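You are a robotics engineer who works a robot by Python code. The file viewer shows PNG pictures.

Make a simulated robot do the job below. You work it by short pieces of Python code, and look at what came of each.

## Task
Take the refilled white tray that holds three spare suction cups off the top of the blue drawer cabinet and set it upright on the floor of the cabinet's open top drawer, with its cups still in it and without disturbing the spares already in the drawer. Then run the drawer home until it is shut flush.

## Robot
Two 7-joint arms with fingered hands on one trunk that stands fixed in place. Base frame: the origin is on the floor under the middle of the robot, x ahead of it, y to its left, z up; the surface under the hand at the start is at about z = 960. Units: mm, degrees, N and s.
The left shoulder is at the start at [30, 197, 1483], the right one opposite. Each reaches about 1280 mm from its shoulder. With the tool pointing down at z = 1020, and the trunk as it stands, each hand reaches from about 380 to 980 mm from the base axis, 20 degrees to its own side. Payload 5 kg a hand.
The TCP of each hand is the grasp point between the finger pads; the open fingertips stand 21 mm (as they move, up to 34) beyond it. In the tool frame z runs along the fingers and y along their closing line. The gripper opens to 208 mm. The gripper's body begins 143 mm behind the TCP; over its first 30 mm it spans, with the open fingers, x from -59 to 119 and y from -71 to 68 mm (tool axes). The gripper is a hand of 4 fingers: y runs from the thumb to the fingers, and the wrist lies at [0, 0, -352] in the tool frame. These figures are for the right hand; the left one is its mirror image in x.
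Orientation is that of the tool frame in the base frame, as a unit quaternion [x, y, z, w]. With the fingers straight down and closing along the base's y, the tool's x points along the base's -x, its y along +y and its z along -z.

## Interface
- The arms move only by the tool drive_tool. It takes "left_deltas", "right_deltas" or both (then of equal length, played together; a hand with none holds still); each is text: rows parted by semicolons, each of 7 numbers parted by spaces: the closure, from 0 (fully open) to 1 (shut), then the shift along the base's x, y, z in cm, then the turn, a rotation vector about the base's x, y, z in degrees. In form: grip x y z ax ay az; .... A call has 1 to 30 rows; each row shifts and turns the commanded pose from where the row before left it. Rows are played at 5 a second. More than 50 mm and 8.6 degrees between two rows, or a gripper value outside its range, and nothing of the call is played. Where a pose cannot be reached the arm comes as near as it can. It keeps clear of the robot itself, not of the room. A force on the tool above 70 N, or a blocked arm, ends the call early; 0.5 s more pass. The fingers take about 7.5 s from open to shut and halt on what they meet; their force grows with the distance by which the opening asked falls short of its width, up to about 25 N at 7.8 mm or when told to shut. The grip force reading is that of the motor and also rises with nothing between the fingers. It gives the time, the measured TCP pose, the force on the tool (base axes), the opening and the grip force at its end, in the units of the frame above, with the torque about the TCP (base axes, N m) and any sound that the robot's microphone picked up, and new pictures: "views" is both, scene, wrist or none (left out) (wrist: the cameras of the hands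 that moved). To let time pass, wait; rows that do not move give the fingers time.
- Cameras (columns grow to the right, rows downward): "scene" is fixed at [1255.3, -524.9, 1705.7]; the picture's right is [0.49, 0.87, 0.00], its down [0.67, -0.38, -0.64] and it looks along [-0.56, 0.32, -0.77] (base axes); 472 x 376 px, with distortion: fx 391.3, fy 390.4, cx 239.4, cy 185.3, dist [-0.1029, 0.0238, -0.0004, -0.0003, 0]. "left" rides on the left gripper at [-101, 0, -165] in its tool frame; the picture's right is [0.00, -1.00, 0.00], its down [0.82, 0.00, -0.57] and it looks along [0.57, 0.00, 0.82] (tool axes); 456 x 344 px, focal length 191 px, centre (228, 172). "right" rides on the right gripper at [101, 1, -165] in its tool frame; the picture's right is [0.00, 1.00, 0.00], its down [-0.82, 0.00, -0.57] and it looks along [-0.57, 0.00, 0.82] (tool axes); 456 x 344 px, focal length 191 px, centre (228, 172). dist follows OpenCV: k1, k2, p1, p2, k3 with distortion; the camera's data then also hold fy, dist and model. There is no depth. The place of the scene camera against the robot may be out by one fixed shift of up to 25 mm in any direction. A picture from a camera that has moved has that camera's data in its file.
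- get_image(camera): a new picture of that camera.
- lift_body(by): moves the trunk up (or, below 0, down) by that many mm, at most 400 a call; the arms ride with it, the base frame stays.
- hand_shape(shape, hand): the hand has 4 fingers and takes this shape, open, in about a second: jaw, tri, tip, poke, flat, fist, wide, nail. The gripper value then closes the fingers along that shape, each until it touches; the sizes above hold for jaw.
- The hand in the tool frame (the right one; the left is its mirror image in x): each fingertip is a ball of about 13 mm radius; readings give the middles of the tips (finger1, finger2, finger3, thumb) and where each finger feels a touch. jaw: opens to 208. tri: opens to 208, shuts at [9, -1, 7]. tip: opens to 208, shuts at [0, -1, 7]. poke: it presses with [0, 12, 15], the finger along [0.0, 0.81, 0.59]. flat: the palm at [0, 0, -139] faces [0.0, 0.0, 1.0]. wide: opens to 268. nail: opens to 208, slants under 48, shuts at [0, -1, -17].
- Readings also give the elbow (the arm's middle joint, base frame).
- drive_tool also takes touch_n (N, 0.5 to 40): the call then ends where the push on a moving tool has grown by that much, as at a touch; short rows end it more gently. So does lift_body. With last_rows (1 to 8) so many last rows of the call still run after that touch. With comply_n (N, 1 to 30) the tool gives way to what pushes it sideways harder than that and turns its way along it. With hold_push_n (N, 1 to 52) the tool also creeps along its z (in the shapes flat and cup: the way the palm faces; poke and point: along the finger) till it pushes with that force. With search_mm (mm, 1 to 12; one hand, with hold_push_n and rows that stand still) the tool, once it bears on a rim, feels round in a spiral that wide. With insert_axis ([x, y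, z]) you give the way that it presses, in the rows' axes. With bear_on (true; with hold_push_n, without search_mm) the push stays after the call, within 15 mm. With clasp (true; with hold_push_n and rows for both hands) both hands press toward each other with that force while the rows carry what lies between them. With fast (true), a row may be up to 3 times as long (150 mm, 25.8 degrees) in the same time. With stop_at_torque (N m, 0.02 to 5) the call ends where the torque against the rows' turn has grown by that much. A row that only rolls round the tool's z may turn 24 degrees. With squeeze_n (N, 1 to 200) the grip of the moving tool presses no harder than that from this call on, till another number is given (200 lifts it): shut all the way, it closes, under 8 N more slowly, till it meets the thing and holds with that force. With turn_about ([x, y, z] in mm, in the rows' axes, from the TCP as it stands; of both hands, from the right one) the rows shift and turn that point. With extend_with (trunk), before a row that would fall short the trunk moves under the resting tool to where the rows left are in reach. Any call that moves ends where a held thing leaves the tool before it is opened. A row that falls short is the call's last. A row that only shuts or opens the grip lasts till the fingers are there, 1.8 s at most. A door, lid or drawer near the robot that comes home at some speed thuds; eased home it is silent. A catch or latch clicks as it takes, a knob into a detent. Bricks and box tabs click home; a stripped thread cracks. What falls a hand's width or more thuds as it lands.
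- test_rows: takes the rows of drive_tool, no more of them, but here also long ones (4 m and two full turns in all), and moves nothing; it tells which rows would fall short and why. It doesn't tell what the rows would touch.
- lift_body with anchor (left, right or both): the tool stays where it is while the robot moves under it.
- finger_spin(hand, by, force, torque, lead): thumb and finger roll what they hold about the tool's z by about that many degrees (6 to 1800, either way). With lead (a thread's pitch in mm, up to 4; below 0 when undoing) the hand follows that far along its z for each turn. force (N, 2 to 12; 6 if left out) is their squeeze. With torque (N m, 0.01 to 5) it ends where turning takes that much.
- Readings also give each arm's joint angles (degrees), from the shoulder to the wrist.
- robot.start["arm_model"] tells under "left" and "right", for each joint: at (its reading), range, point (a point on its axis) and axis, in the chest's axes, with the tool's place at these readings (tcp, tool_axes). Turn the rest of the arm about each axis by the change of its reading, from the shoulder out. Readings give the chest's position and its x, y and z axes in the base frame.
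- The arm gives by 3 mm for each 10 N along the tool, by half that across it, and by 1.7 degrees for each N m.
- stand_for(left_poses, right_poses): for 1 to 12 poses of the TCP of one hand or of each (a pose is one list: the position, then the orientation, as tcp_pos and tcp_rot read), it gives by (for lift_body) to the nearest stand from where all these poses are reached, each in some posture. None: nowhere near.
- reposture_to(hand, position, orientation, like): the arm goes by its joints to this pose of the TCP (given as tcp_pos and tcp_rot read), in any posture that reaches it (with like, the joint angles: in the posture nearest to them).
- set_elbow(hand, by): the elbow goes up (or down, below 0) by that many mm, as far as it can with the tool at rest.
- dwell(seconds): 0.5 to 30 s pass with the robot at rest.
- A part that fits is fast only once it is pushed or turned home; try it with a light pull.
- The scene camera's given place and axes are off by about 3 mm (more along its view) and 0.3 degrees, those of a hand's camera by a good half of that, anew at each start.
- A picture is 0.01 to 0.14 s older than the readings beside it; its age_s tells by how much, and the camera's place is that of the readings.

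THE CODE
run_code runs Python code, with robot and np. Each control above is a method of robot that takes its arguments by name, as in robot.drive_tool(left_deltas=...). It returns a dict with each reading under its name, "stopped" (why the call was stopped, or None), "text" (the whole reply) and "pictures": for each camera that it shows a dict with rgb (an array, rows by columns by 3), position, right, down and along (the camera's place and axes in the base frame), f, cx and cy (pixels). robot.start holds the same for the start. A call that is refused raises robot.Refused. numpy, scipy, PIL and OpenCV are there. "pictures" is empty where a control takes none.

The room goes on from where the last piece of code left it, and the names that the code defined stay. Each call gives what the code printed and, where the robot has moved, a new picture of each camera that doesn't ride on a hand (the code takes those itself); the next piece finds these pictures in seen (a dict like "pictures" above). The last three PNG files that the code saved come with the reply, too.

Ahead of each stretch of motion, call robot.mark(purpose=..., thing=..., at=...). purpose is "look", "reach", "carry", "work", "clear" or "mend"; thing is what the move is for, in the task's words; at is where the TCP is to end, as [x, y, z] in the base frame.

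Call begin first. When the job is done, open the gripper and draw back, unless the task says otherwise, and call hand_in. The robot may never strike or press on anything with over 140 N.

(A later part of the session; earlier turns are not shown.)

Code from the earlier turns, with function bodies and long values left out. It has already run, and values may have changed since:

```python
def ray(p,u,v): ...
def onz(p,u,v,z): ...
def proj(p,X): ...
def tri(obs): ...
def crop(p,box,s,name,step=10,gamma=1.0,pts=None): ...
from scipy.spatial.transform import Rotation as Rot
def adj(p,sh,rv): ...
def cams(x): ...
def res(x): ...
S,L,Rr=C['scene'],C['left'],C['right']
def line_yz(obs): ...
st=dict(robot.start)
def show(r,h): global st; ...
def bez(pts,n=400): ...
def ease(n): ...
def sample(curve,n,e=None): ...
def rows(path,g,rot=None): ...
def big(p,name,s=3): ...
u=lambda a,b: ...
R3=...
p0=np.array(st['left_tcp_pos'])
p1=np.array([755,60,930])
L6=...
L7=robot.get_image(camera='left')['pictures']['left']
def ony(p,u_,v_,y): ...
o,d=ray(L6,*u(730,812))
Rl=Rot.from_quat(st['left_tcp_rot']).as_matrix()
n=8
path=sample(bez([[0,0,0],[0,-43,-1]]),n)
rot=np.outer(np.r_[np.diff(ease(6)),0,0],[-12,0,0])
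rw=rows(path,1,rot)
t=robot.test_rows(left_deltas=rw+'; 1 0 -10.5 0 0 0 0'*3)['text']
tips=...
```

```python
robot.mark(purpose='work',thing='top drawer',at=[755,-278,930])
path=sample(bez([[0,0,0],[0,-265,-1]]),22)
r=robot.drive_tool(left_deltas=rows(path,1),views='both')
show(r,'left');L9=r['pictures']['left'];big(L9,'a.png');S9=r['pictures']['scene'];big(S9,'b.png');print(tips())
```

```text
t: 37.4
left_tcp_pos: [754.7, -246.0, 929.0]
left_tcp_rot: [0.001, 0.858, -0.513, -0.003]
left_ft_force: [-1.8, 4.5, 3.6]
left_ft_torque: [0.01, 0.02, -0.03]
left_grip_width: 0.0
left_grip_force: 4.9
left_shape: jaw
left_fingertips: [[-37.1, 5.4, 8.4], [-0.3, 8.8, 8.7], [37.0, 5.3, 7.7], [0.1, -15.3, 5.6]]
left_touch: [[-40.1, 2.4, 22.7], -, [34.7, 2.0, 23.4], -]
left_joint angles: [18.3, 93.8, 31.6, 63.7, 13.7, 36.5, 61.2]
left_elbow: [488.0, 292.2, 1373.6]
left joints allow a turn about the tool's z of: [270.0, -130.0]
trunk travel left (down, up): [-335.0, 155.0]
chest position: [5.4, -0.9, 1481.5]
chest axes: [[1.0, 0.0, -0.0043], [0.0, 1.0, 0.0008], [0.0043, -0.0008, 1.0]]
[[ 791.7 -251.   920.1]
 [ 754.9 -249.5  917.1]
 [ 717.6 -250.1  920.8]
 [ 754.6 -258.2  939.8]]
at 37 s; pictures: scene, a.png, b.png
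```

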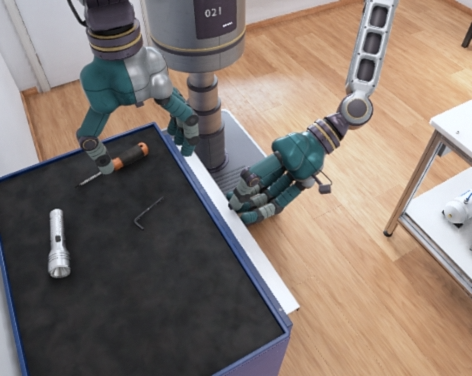

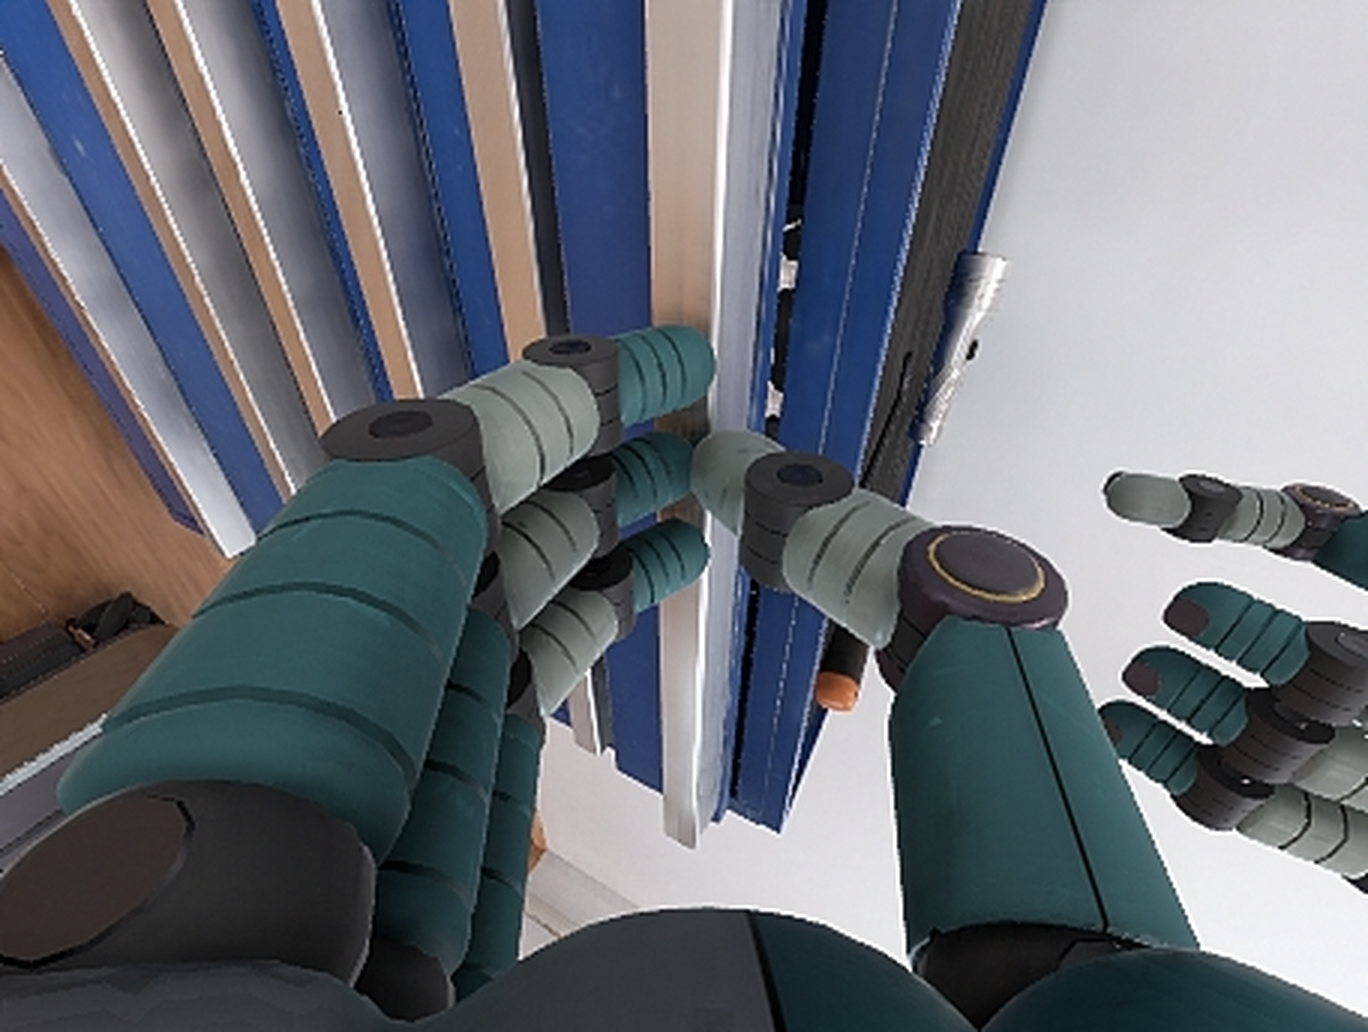

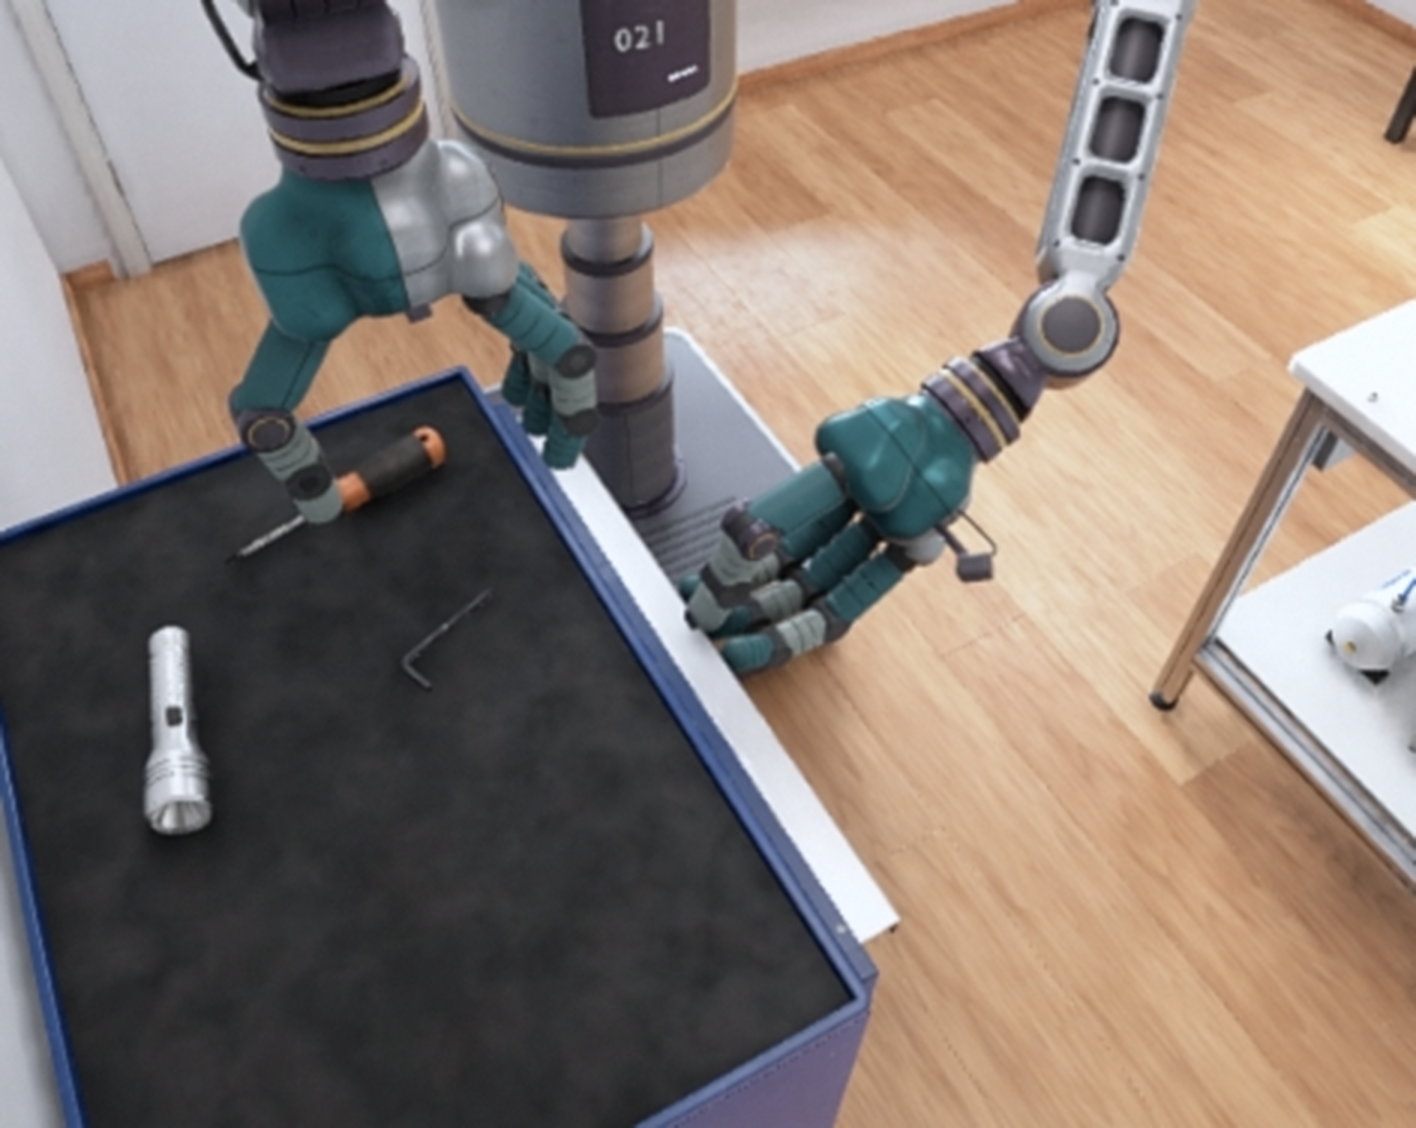

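```python
rw='; '.join(['1 0 -0.4 0 0 0 0']*5+['1 0 -0.25 0 0 0 0']*11)
r=robot.drive_tool(left_deltas=rw,touch_n=18,views='both')
show(r,'left');L10=r['pictures']['left'];big(L10,'a.png');S10=r['pictures']['scene'];big(S10,'b.png');print(tips())
```

```text
t: 40.4
left_tcp_pos: [756.4, -272.4, 930.1]
left_tcp_rot: [0.0, 0.86, -0.51, -0.001]
left_ft_force: [1.6, 6.0, 4.6]
left_ft_torque: [-0.05, 0.0, -0.03]
left_grip_width: 0.0
left_grip_force: 21.6
left_shape: jaw
left_fingertips: [[-36.4, 1.9, 5.0], [0.0, 12.2, 8.4], [37.3, 1.2, 6.0], [0.3, -11.5, 4.0]]
left_touch: [[-38.0, -1.8, 20.4], -, [36.3, -2.5, 20.3], -]
left_joint angles: [16.0, 94.5, 31.5, 62.9, 14.4, 35.1, 61.9]
left_elbow: [491.6, 274.0, 1376.2]
left joints allow a turn about the tool's z of: [270.0, -130.0]
trunk travel left (down, up): [-335.0, 155.0]
chest position: [5.7, -1.2, 1481.5]
chest axes: [[1.0, -0.0004, -0.0045], [0.0004, 1.0, 0.0009], [0.0045, -0.0009, 1.0]]
heard: click
stopped in row 12 (left hand): the force on the tool changed by as much as was asked; the commanded pose now lies on the row's line, as far along as the tool got
[[ 792.8 -275.9  926. ]
 [ 756.4 -273.9  915.4]
 [ 719.1 -277.1  926.2]
 [ 756.1 -281.4  938.3]]
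at 40 s; pictures: scene, a.png, b.png
```

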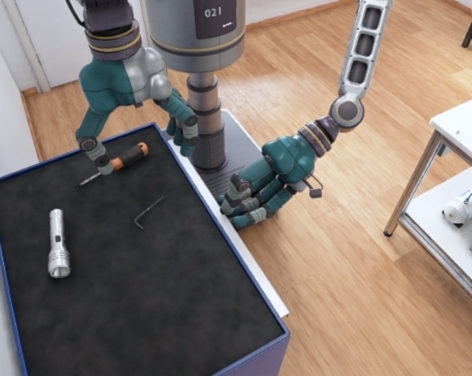

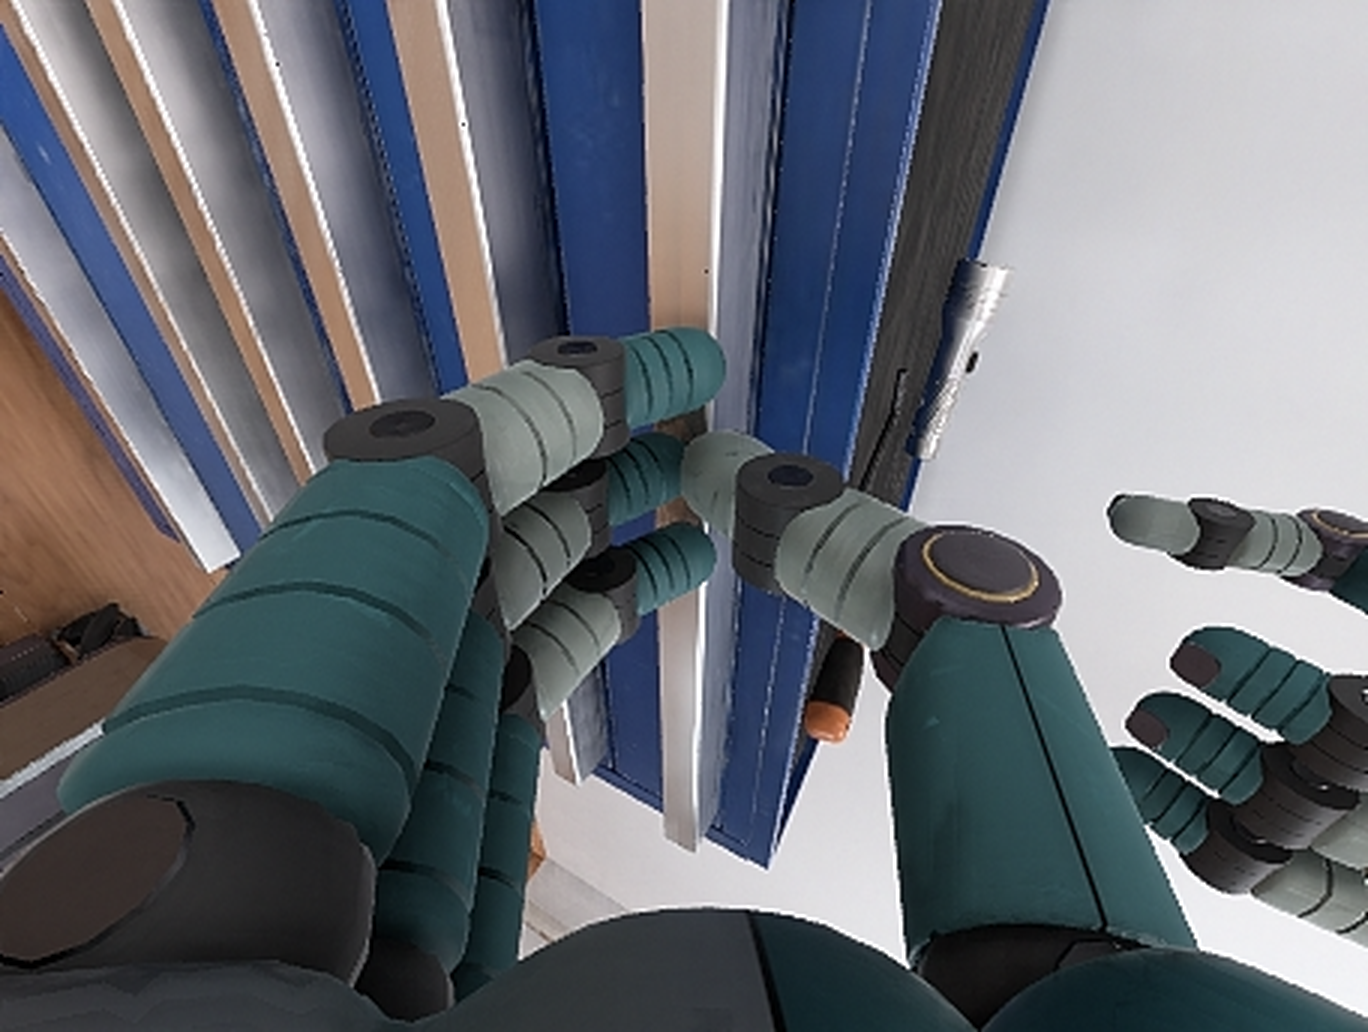

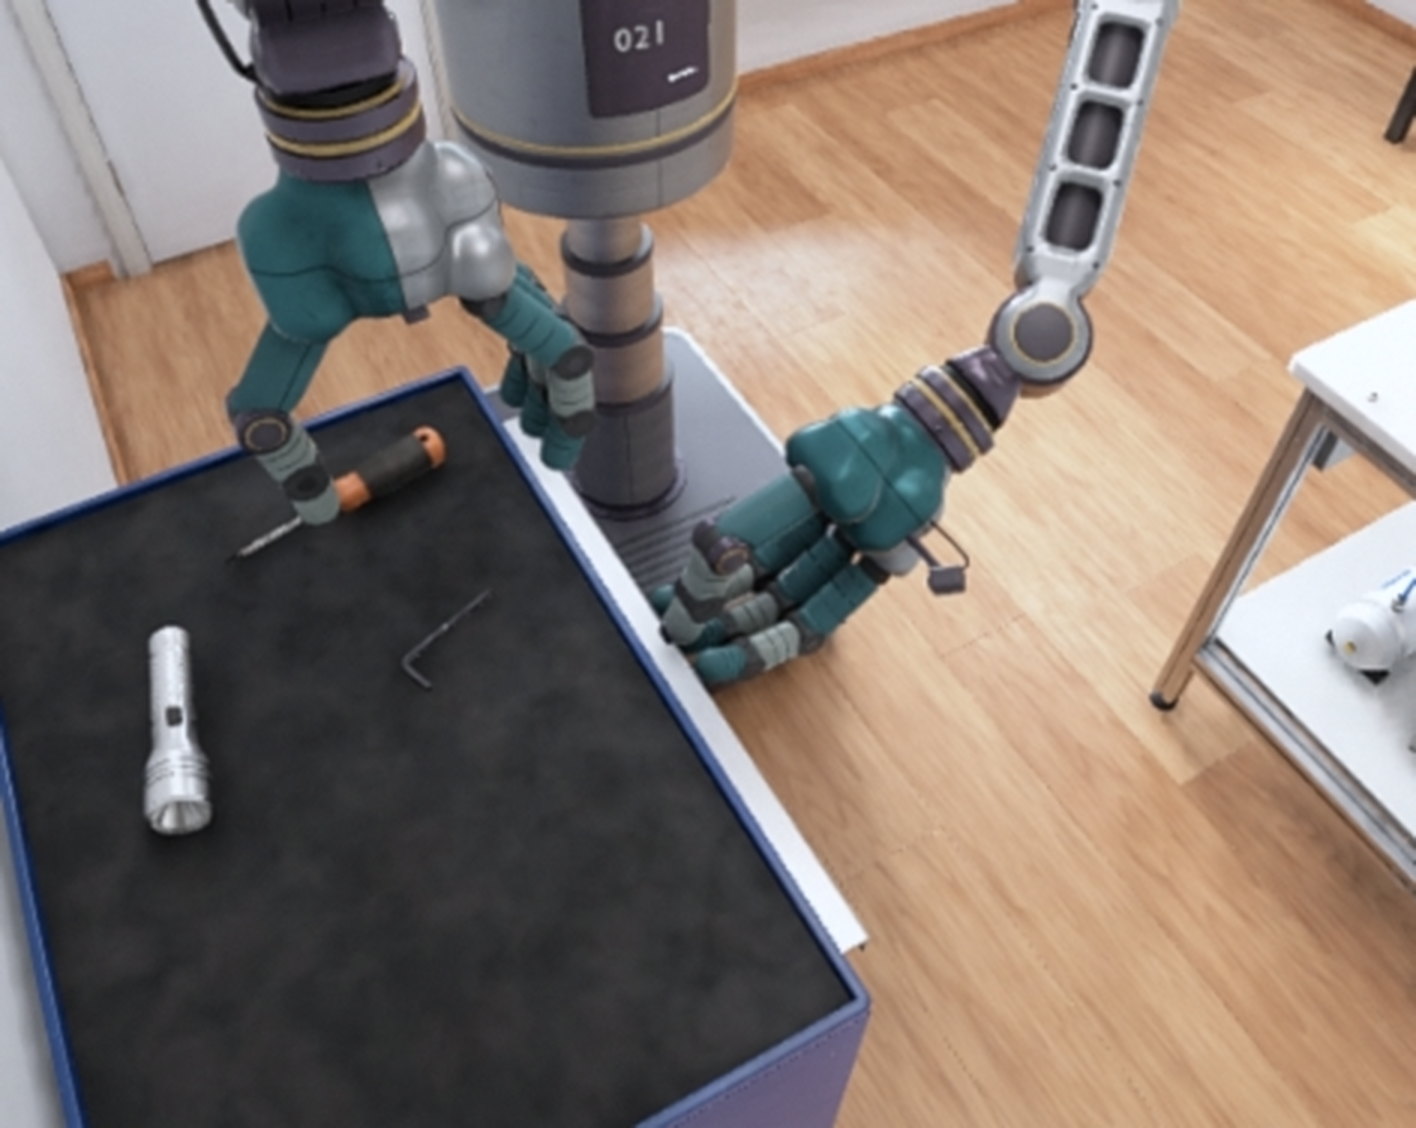

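```python
crop(L10,(170,220,280,300),12,'a.png',gamma=0.7)
crop(L9,(170,220,280,300),12,'b.png',gamma=0.7)
crop(S10,(260,290,310,350),14,'c.png',gamma=0.9)
```

```text
at 40 s; pictures: a.png, b.png, c.png
```

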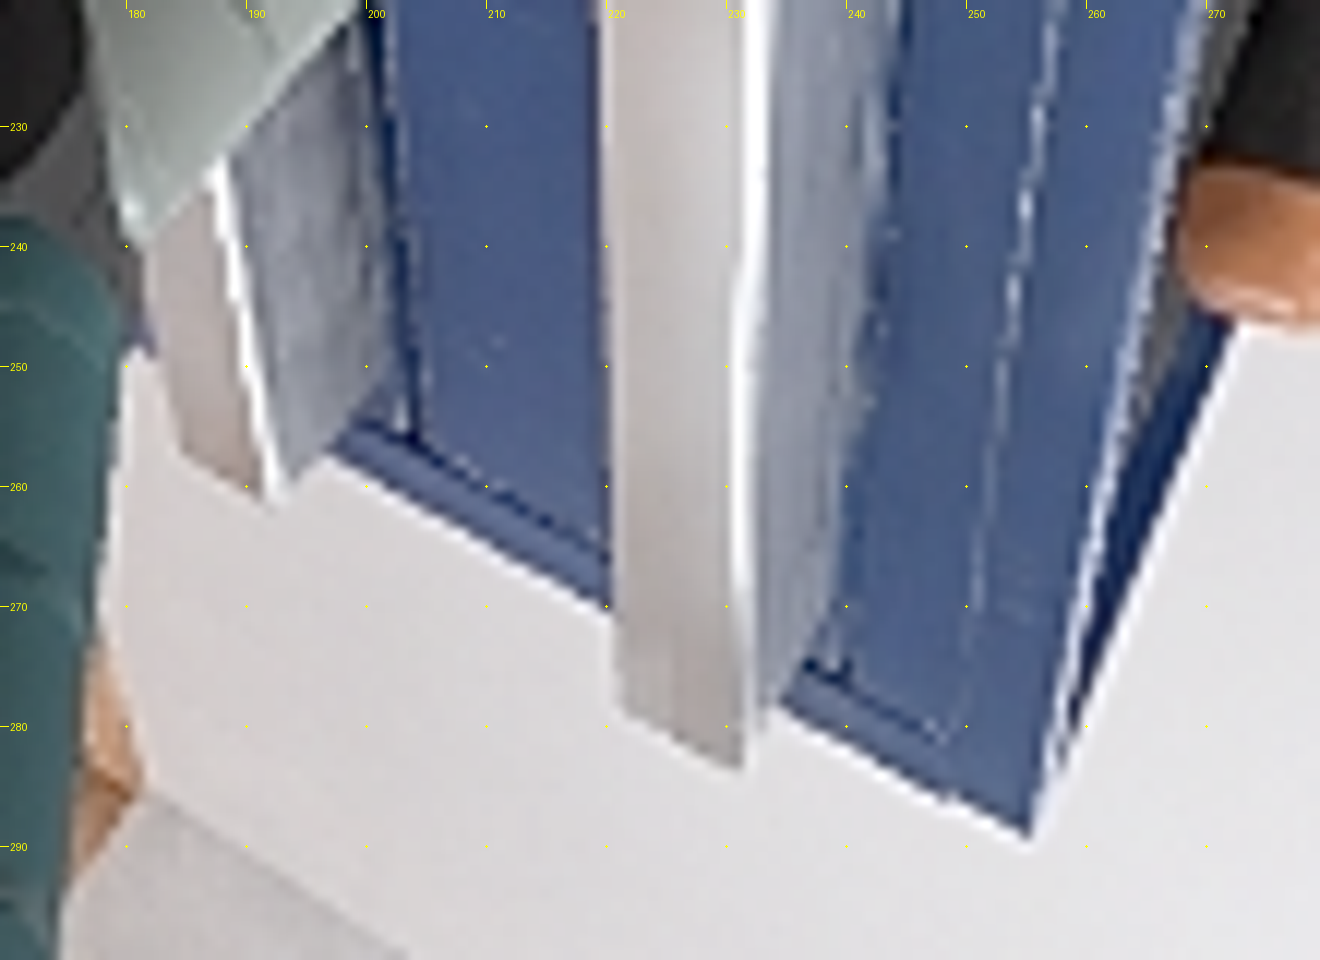

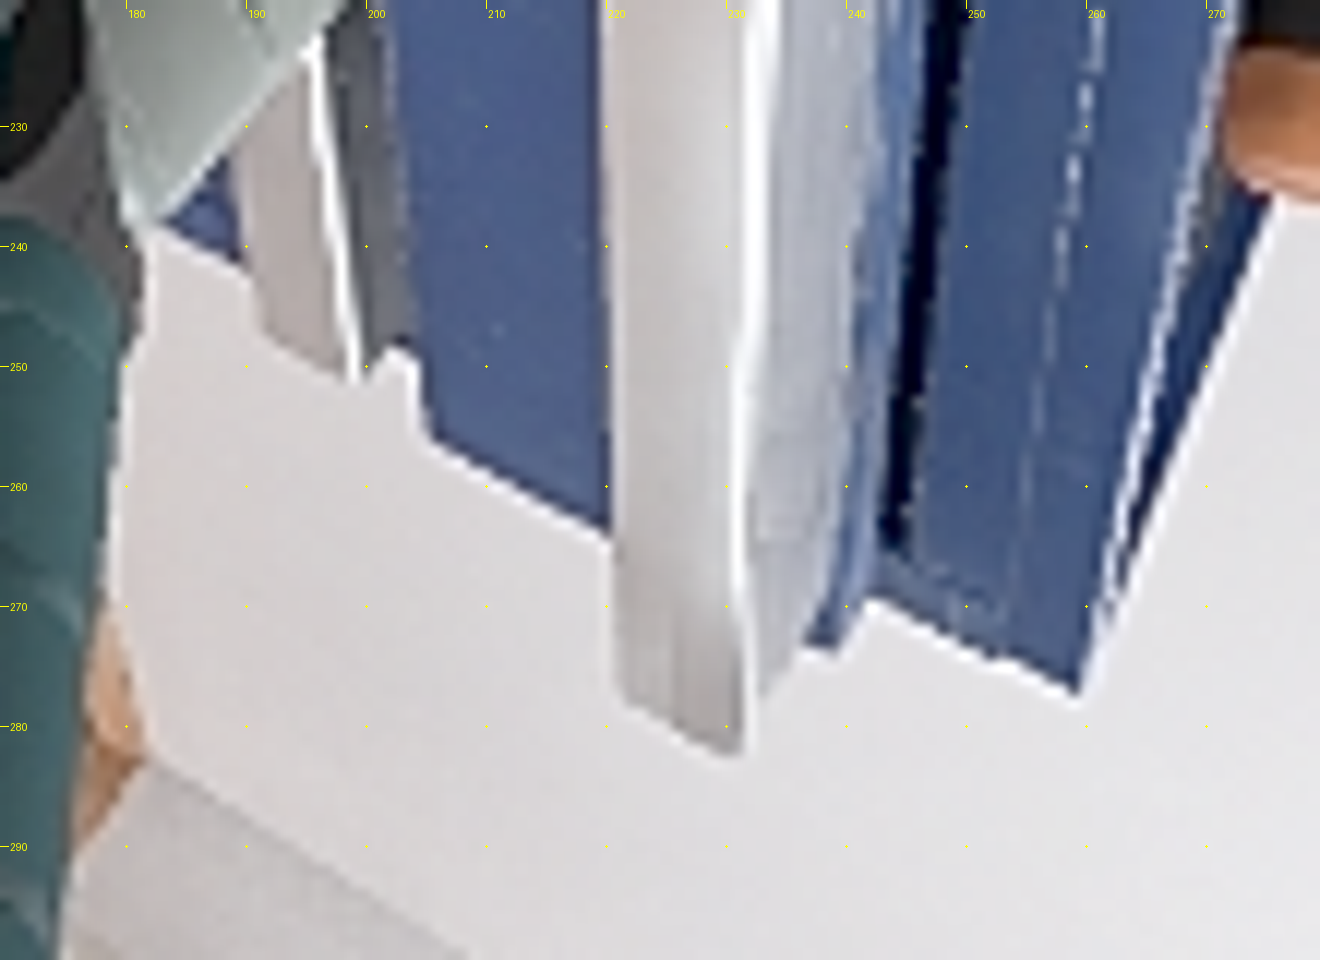

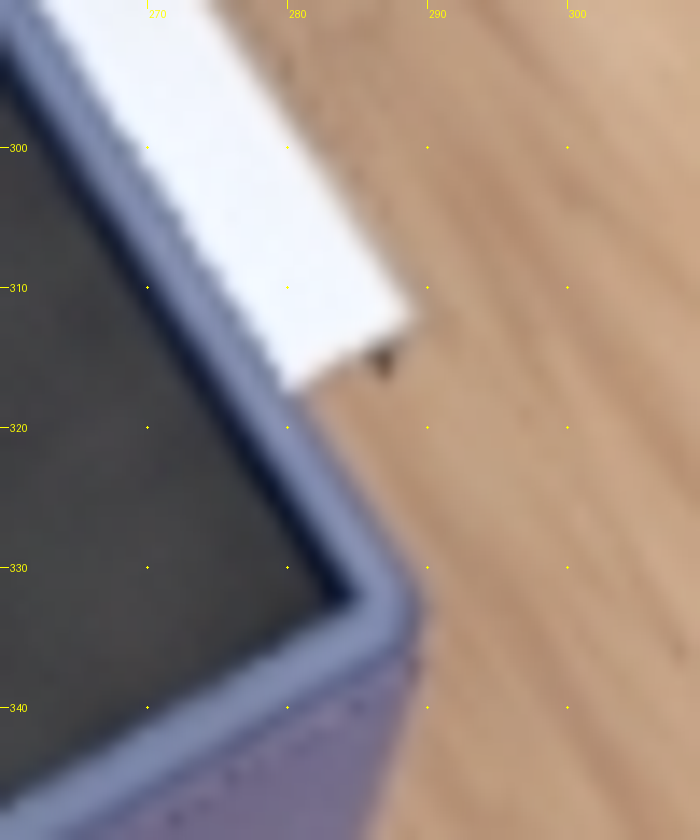

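```python
def onx(p,u_,v_,x):
    o,d=ray(p,u_,v_);return (o+d*(x-o[0])/d[0]).round(1)
a=[onx(L10,*q,459) for q in[(221,278.6),(231.5,283.8),(184.5,257.3),(191.7,261.6)]];print(a)
gap=(a[0][1]+a[1][1]-a[2][1]-a[3][1])/2;print('top handle proud of second by',gap)
if abs(gap)<2:
    p0=np.array(st['left_tcp_pos']);p1=np.array([745,-110,1010])
    robot.mark(purpose='clear',thing='top drawer',at=p1.tolist())
    n=14
    path=sample(bez([p0,p0+[0,70,5],p1]),n)
    r=robot.drive_tool(left_deltas=rows(path,np.r_[np.ones(3),np.zeros(n-3)]),views='both')
    show(r,'both');L11=r['pictures']['left'];big(L11,'a.png');S11=r['pictures']['scene'];big(S11,'b.png');crop(S11,(260,290,310,350),14,'c.png',gamma=0.9)
```

```text
[array([ 459. , -291.4,  905.1]), array([ 459. , -292.8,  928.4]), array([ 459. , -291.9,  810.8]), array([ 459. , -291.6,  831. ])]
top handle proud of second by -0.35000000000002274
t: 43.9
left_tcp_pos: [742.6, -111.0, 1008.8]
left_tcp_rot: [0.0, 0.857, -0.515, 0.0]
left_ft_force: [0.2, 0.2, 0.4]
left_ft_torque: [0.0, 0.02, 0.02]
left_grip_width: 208.0
left_grip_force: 0.1
left_shape: jaw
left_fingertips: [[-36.8, 117.5, 8.3], [0.5, 117.2, 8.2], [37.5, 117.1, 7.8], [0.3, -119.8, 5.9]]
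left_joint angles: [28.5, 79.8, 31.4, 78.0, 13.7, 39.5, 59.8]
left_elbow: [457.1, 409.2, 1455.5]
right_tcp_pos: [659.6, -421.0, 1118.9]
right_tcp_rot: [0.0, 1.0, 0.001, 0.0]
right_ft_force: [0.1, 0.1, -0.1]
right_ft_torque: [-0.02, 0.02, 0.02]
right_grip_width: 129.4
right_grip_force: 0.0
right_shape: jaw
right_fingertips: [[36.5, 78.3, 8.2], [-0.2, 79.7, 8.4], [-37.1, 79.0, 8.3], [-0.4, -82.2, 6.0]]
right_joint angles: [10.8, 37.2, -10.9, 99.1, -19.6, 39.0, -94.4]
right_elbow: [346.1, -383.0, 1791.8]
left joints allow a turn about the tool's z of: [280.0, -140.0]
trunk travel left (down, up): [-335.0, 155.0]
chest position: [5.7, -0.7, 1481.0]
chest axes: [[1.0, 0.0001, -0.0046], [-0.0001, 1.0, 0.0007], [0.0046, -0.0007, 1.0]]
at 44 s; pictures: scene, a.png, b.png, c.png
```

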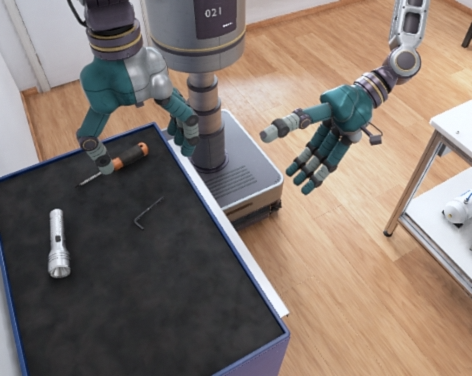

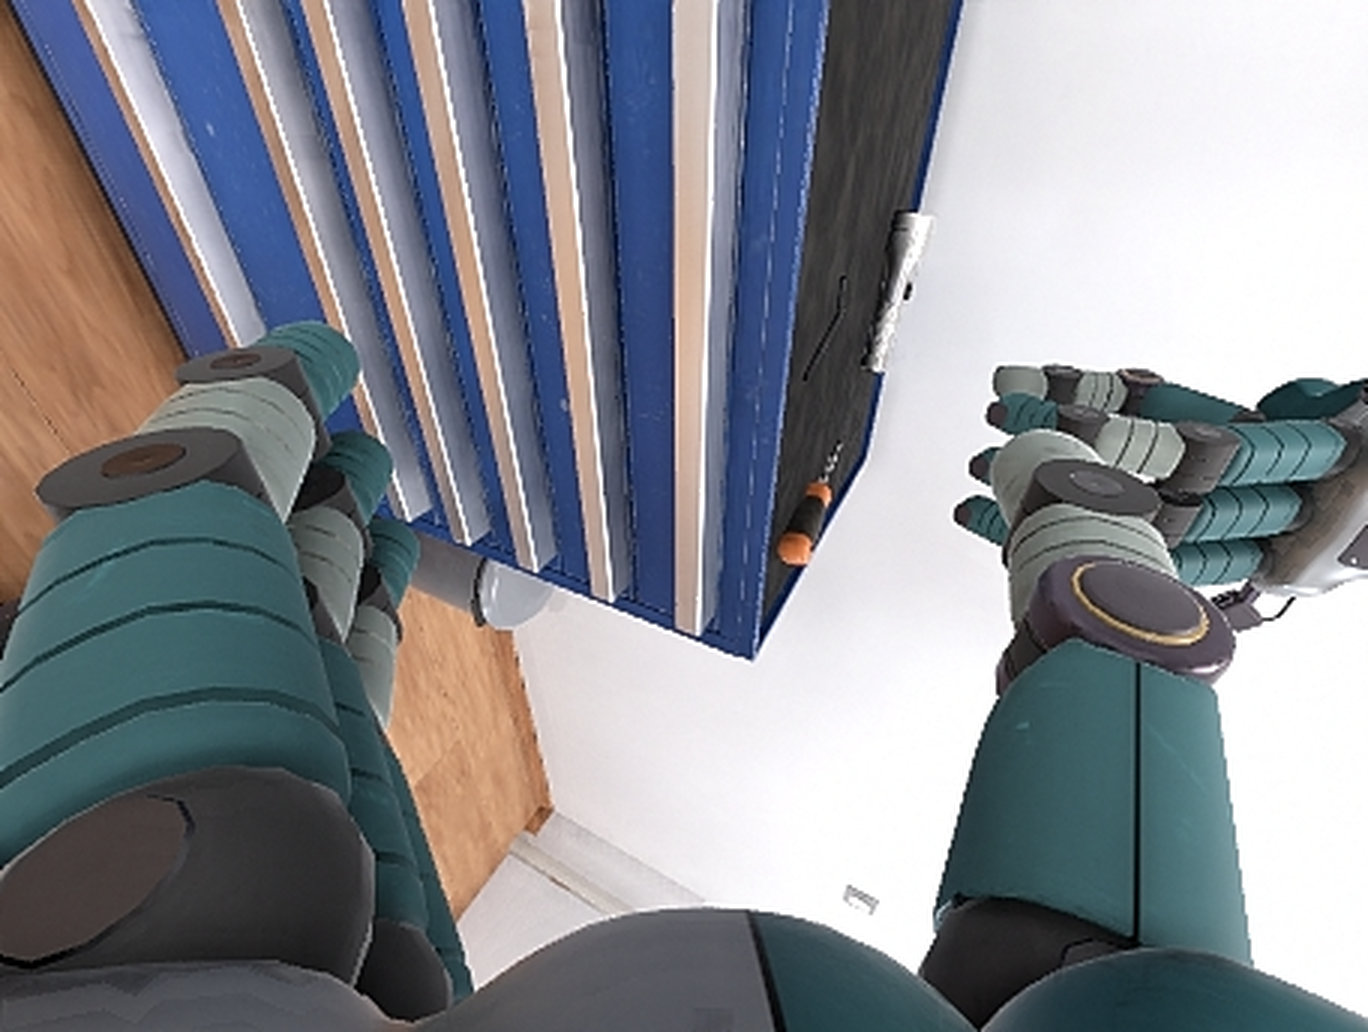

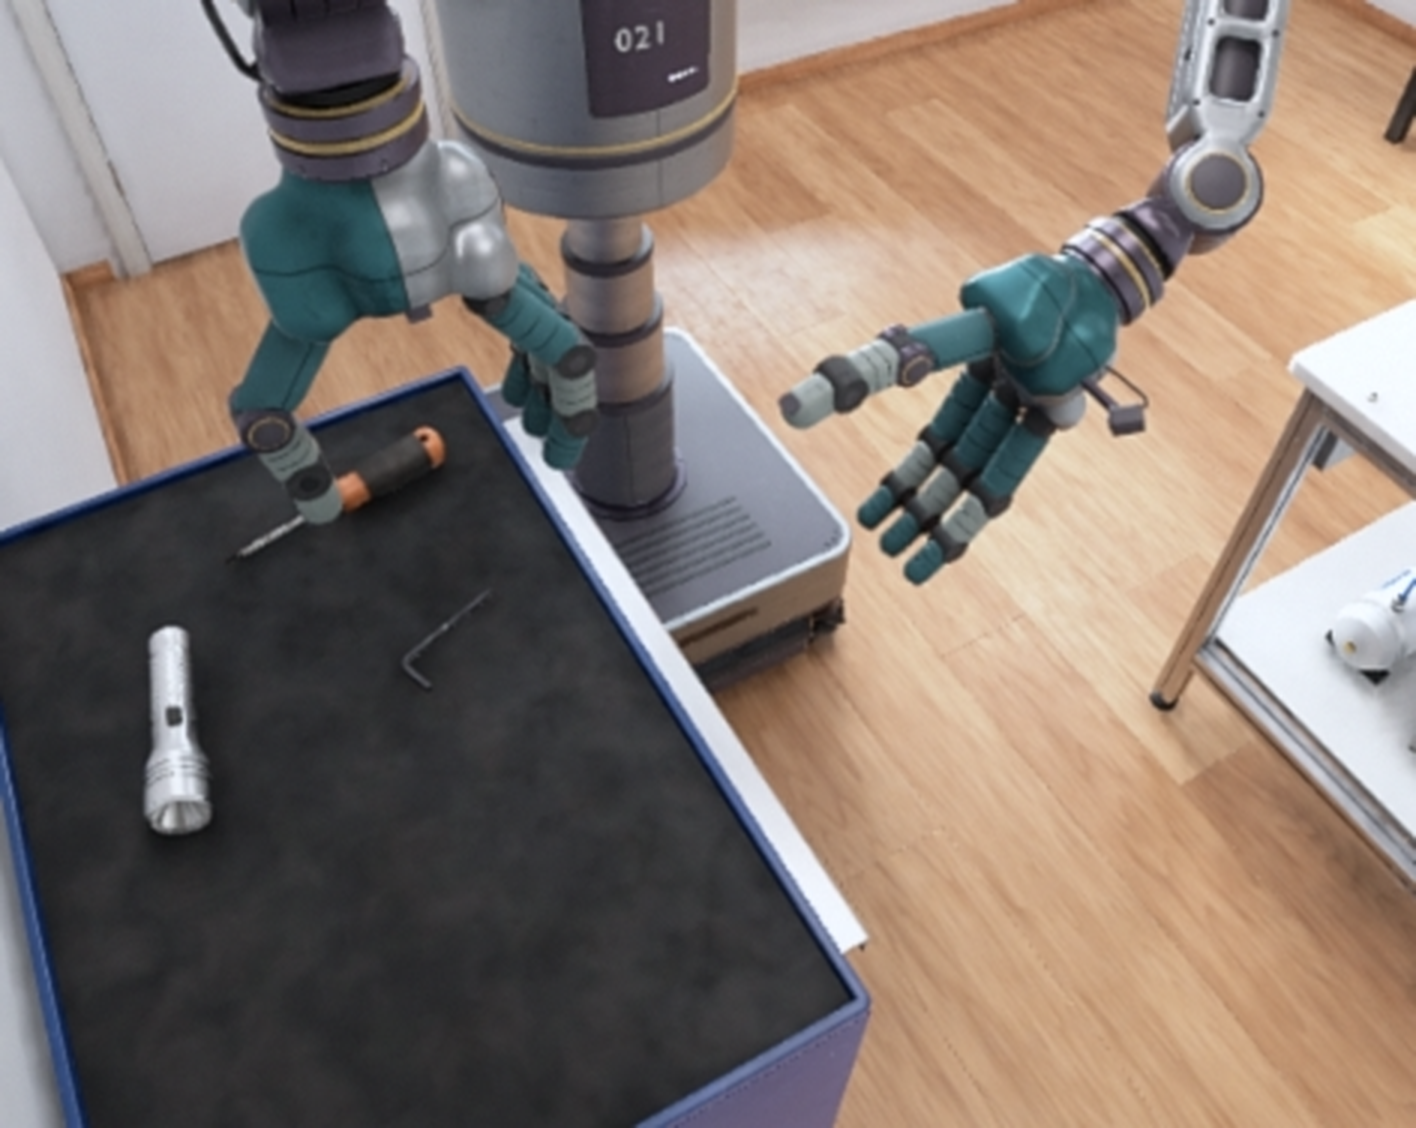

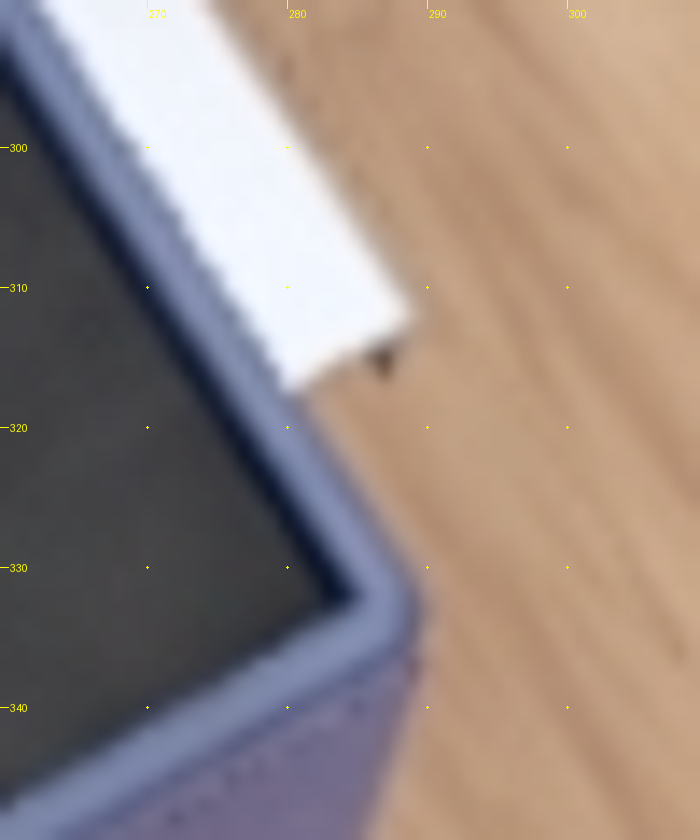

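Request:
hand_in()

```text
Handed in.
```

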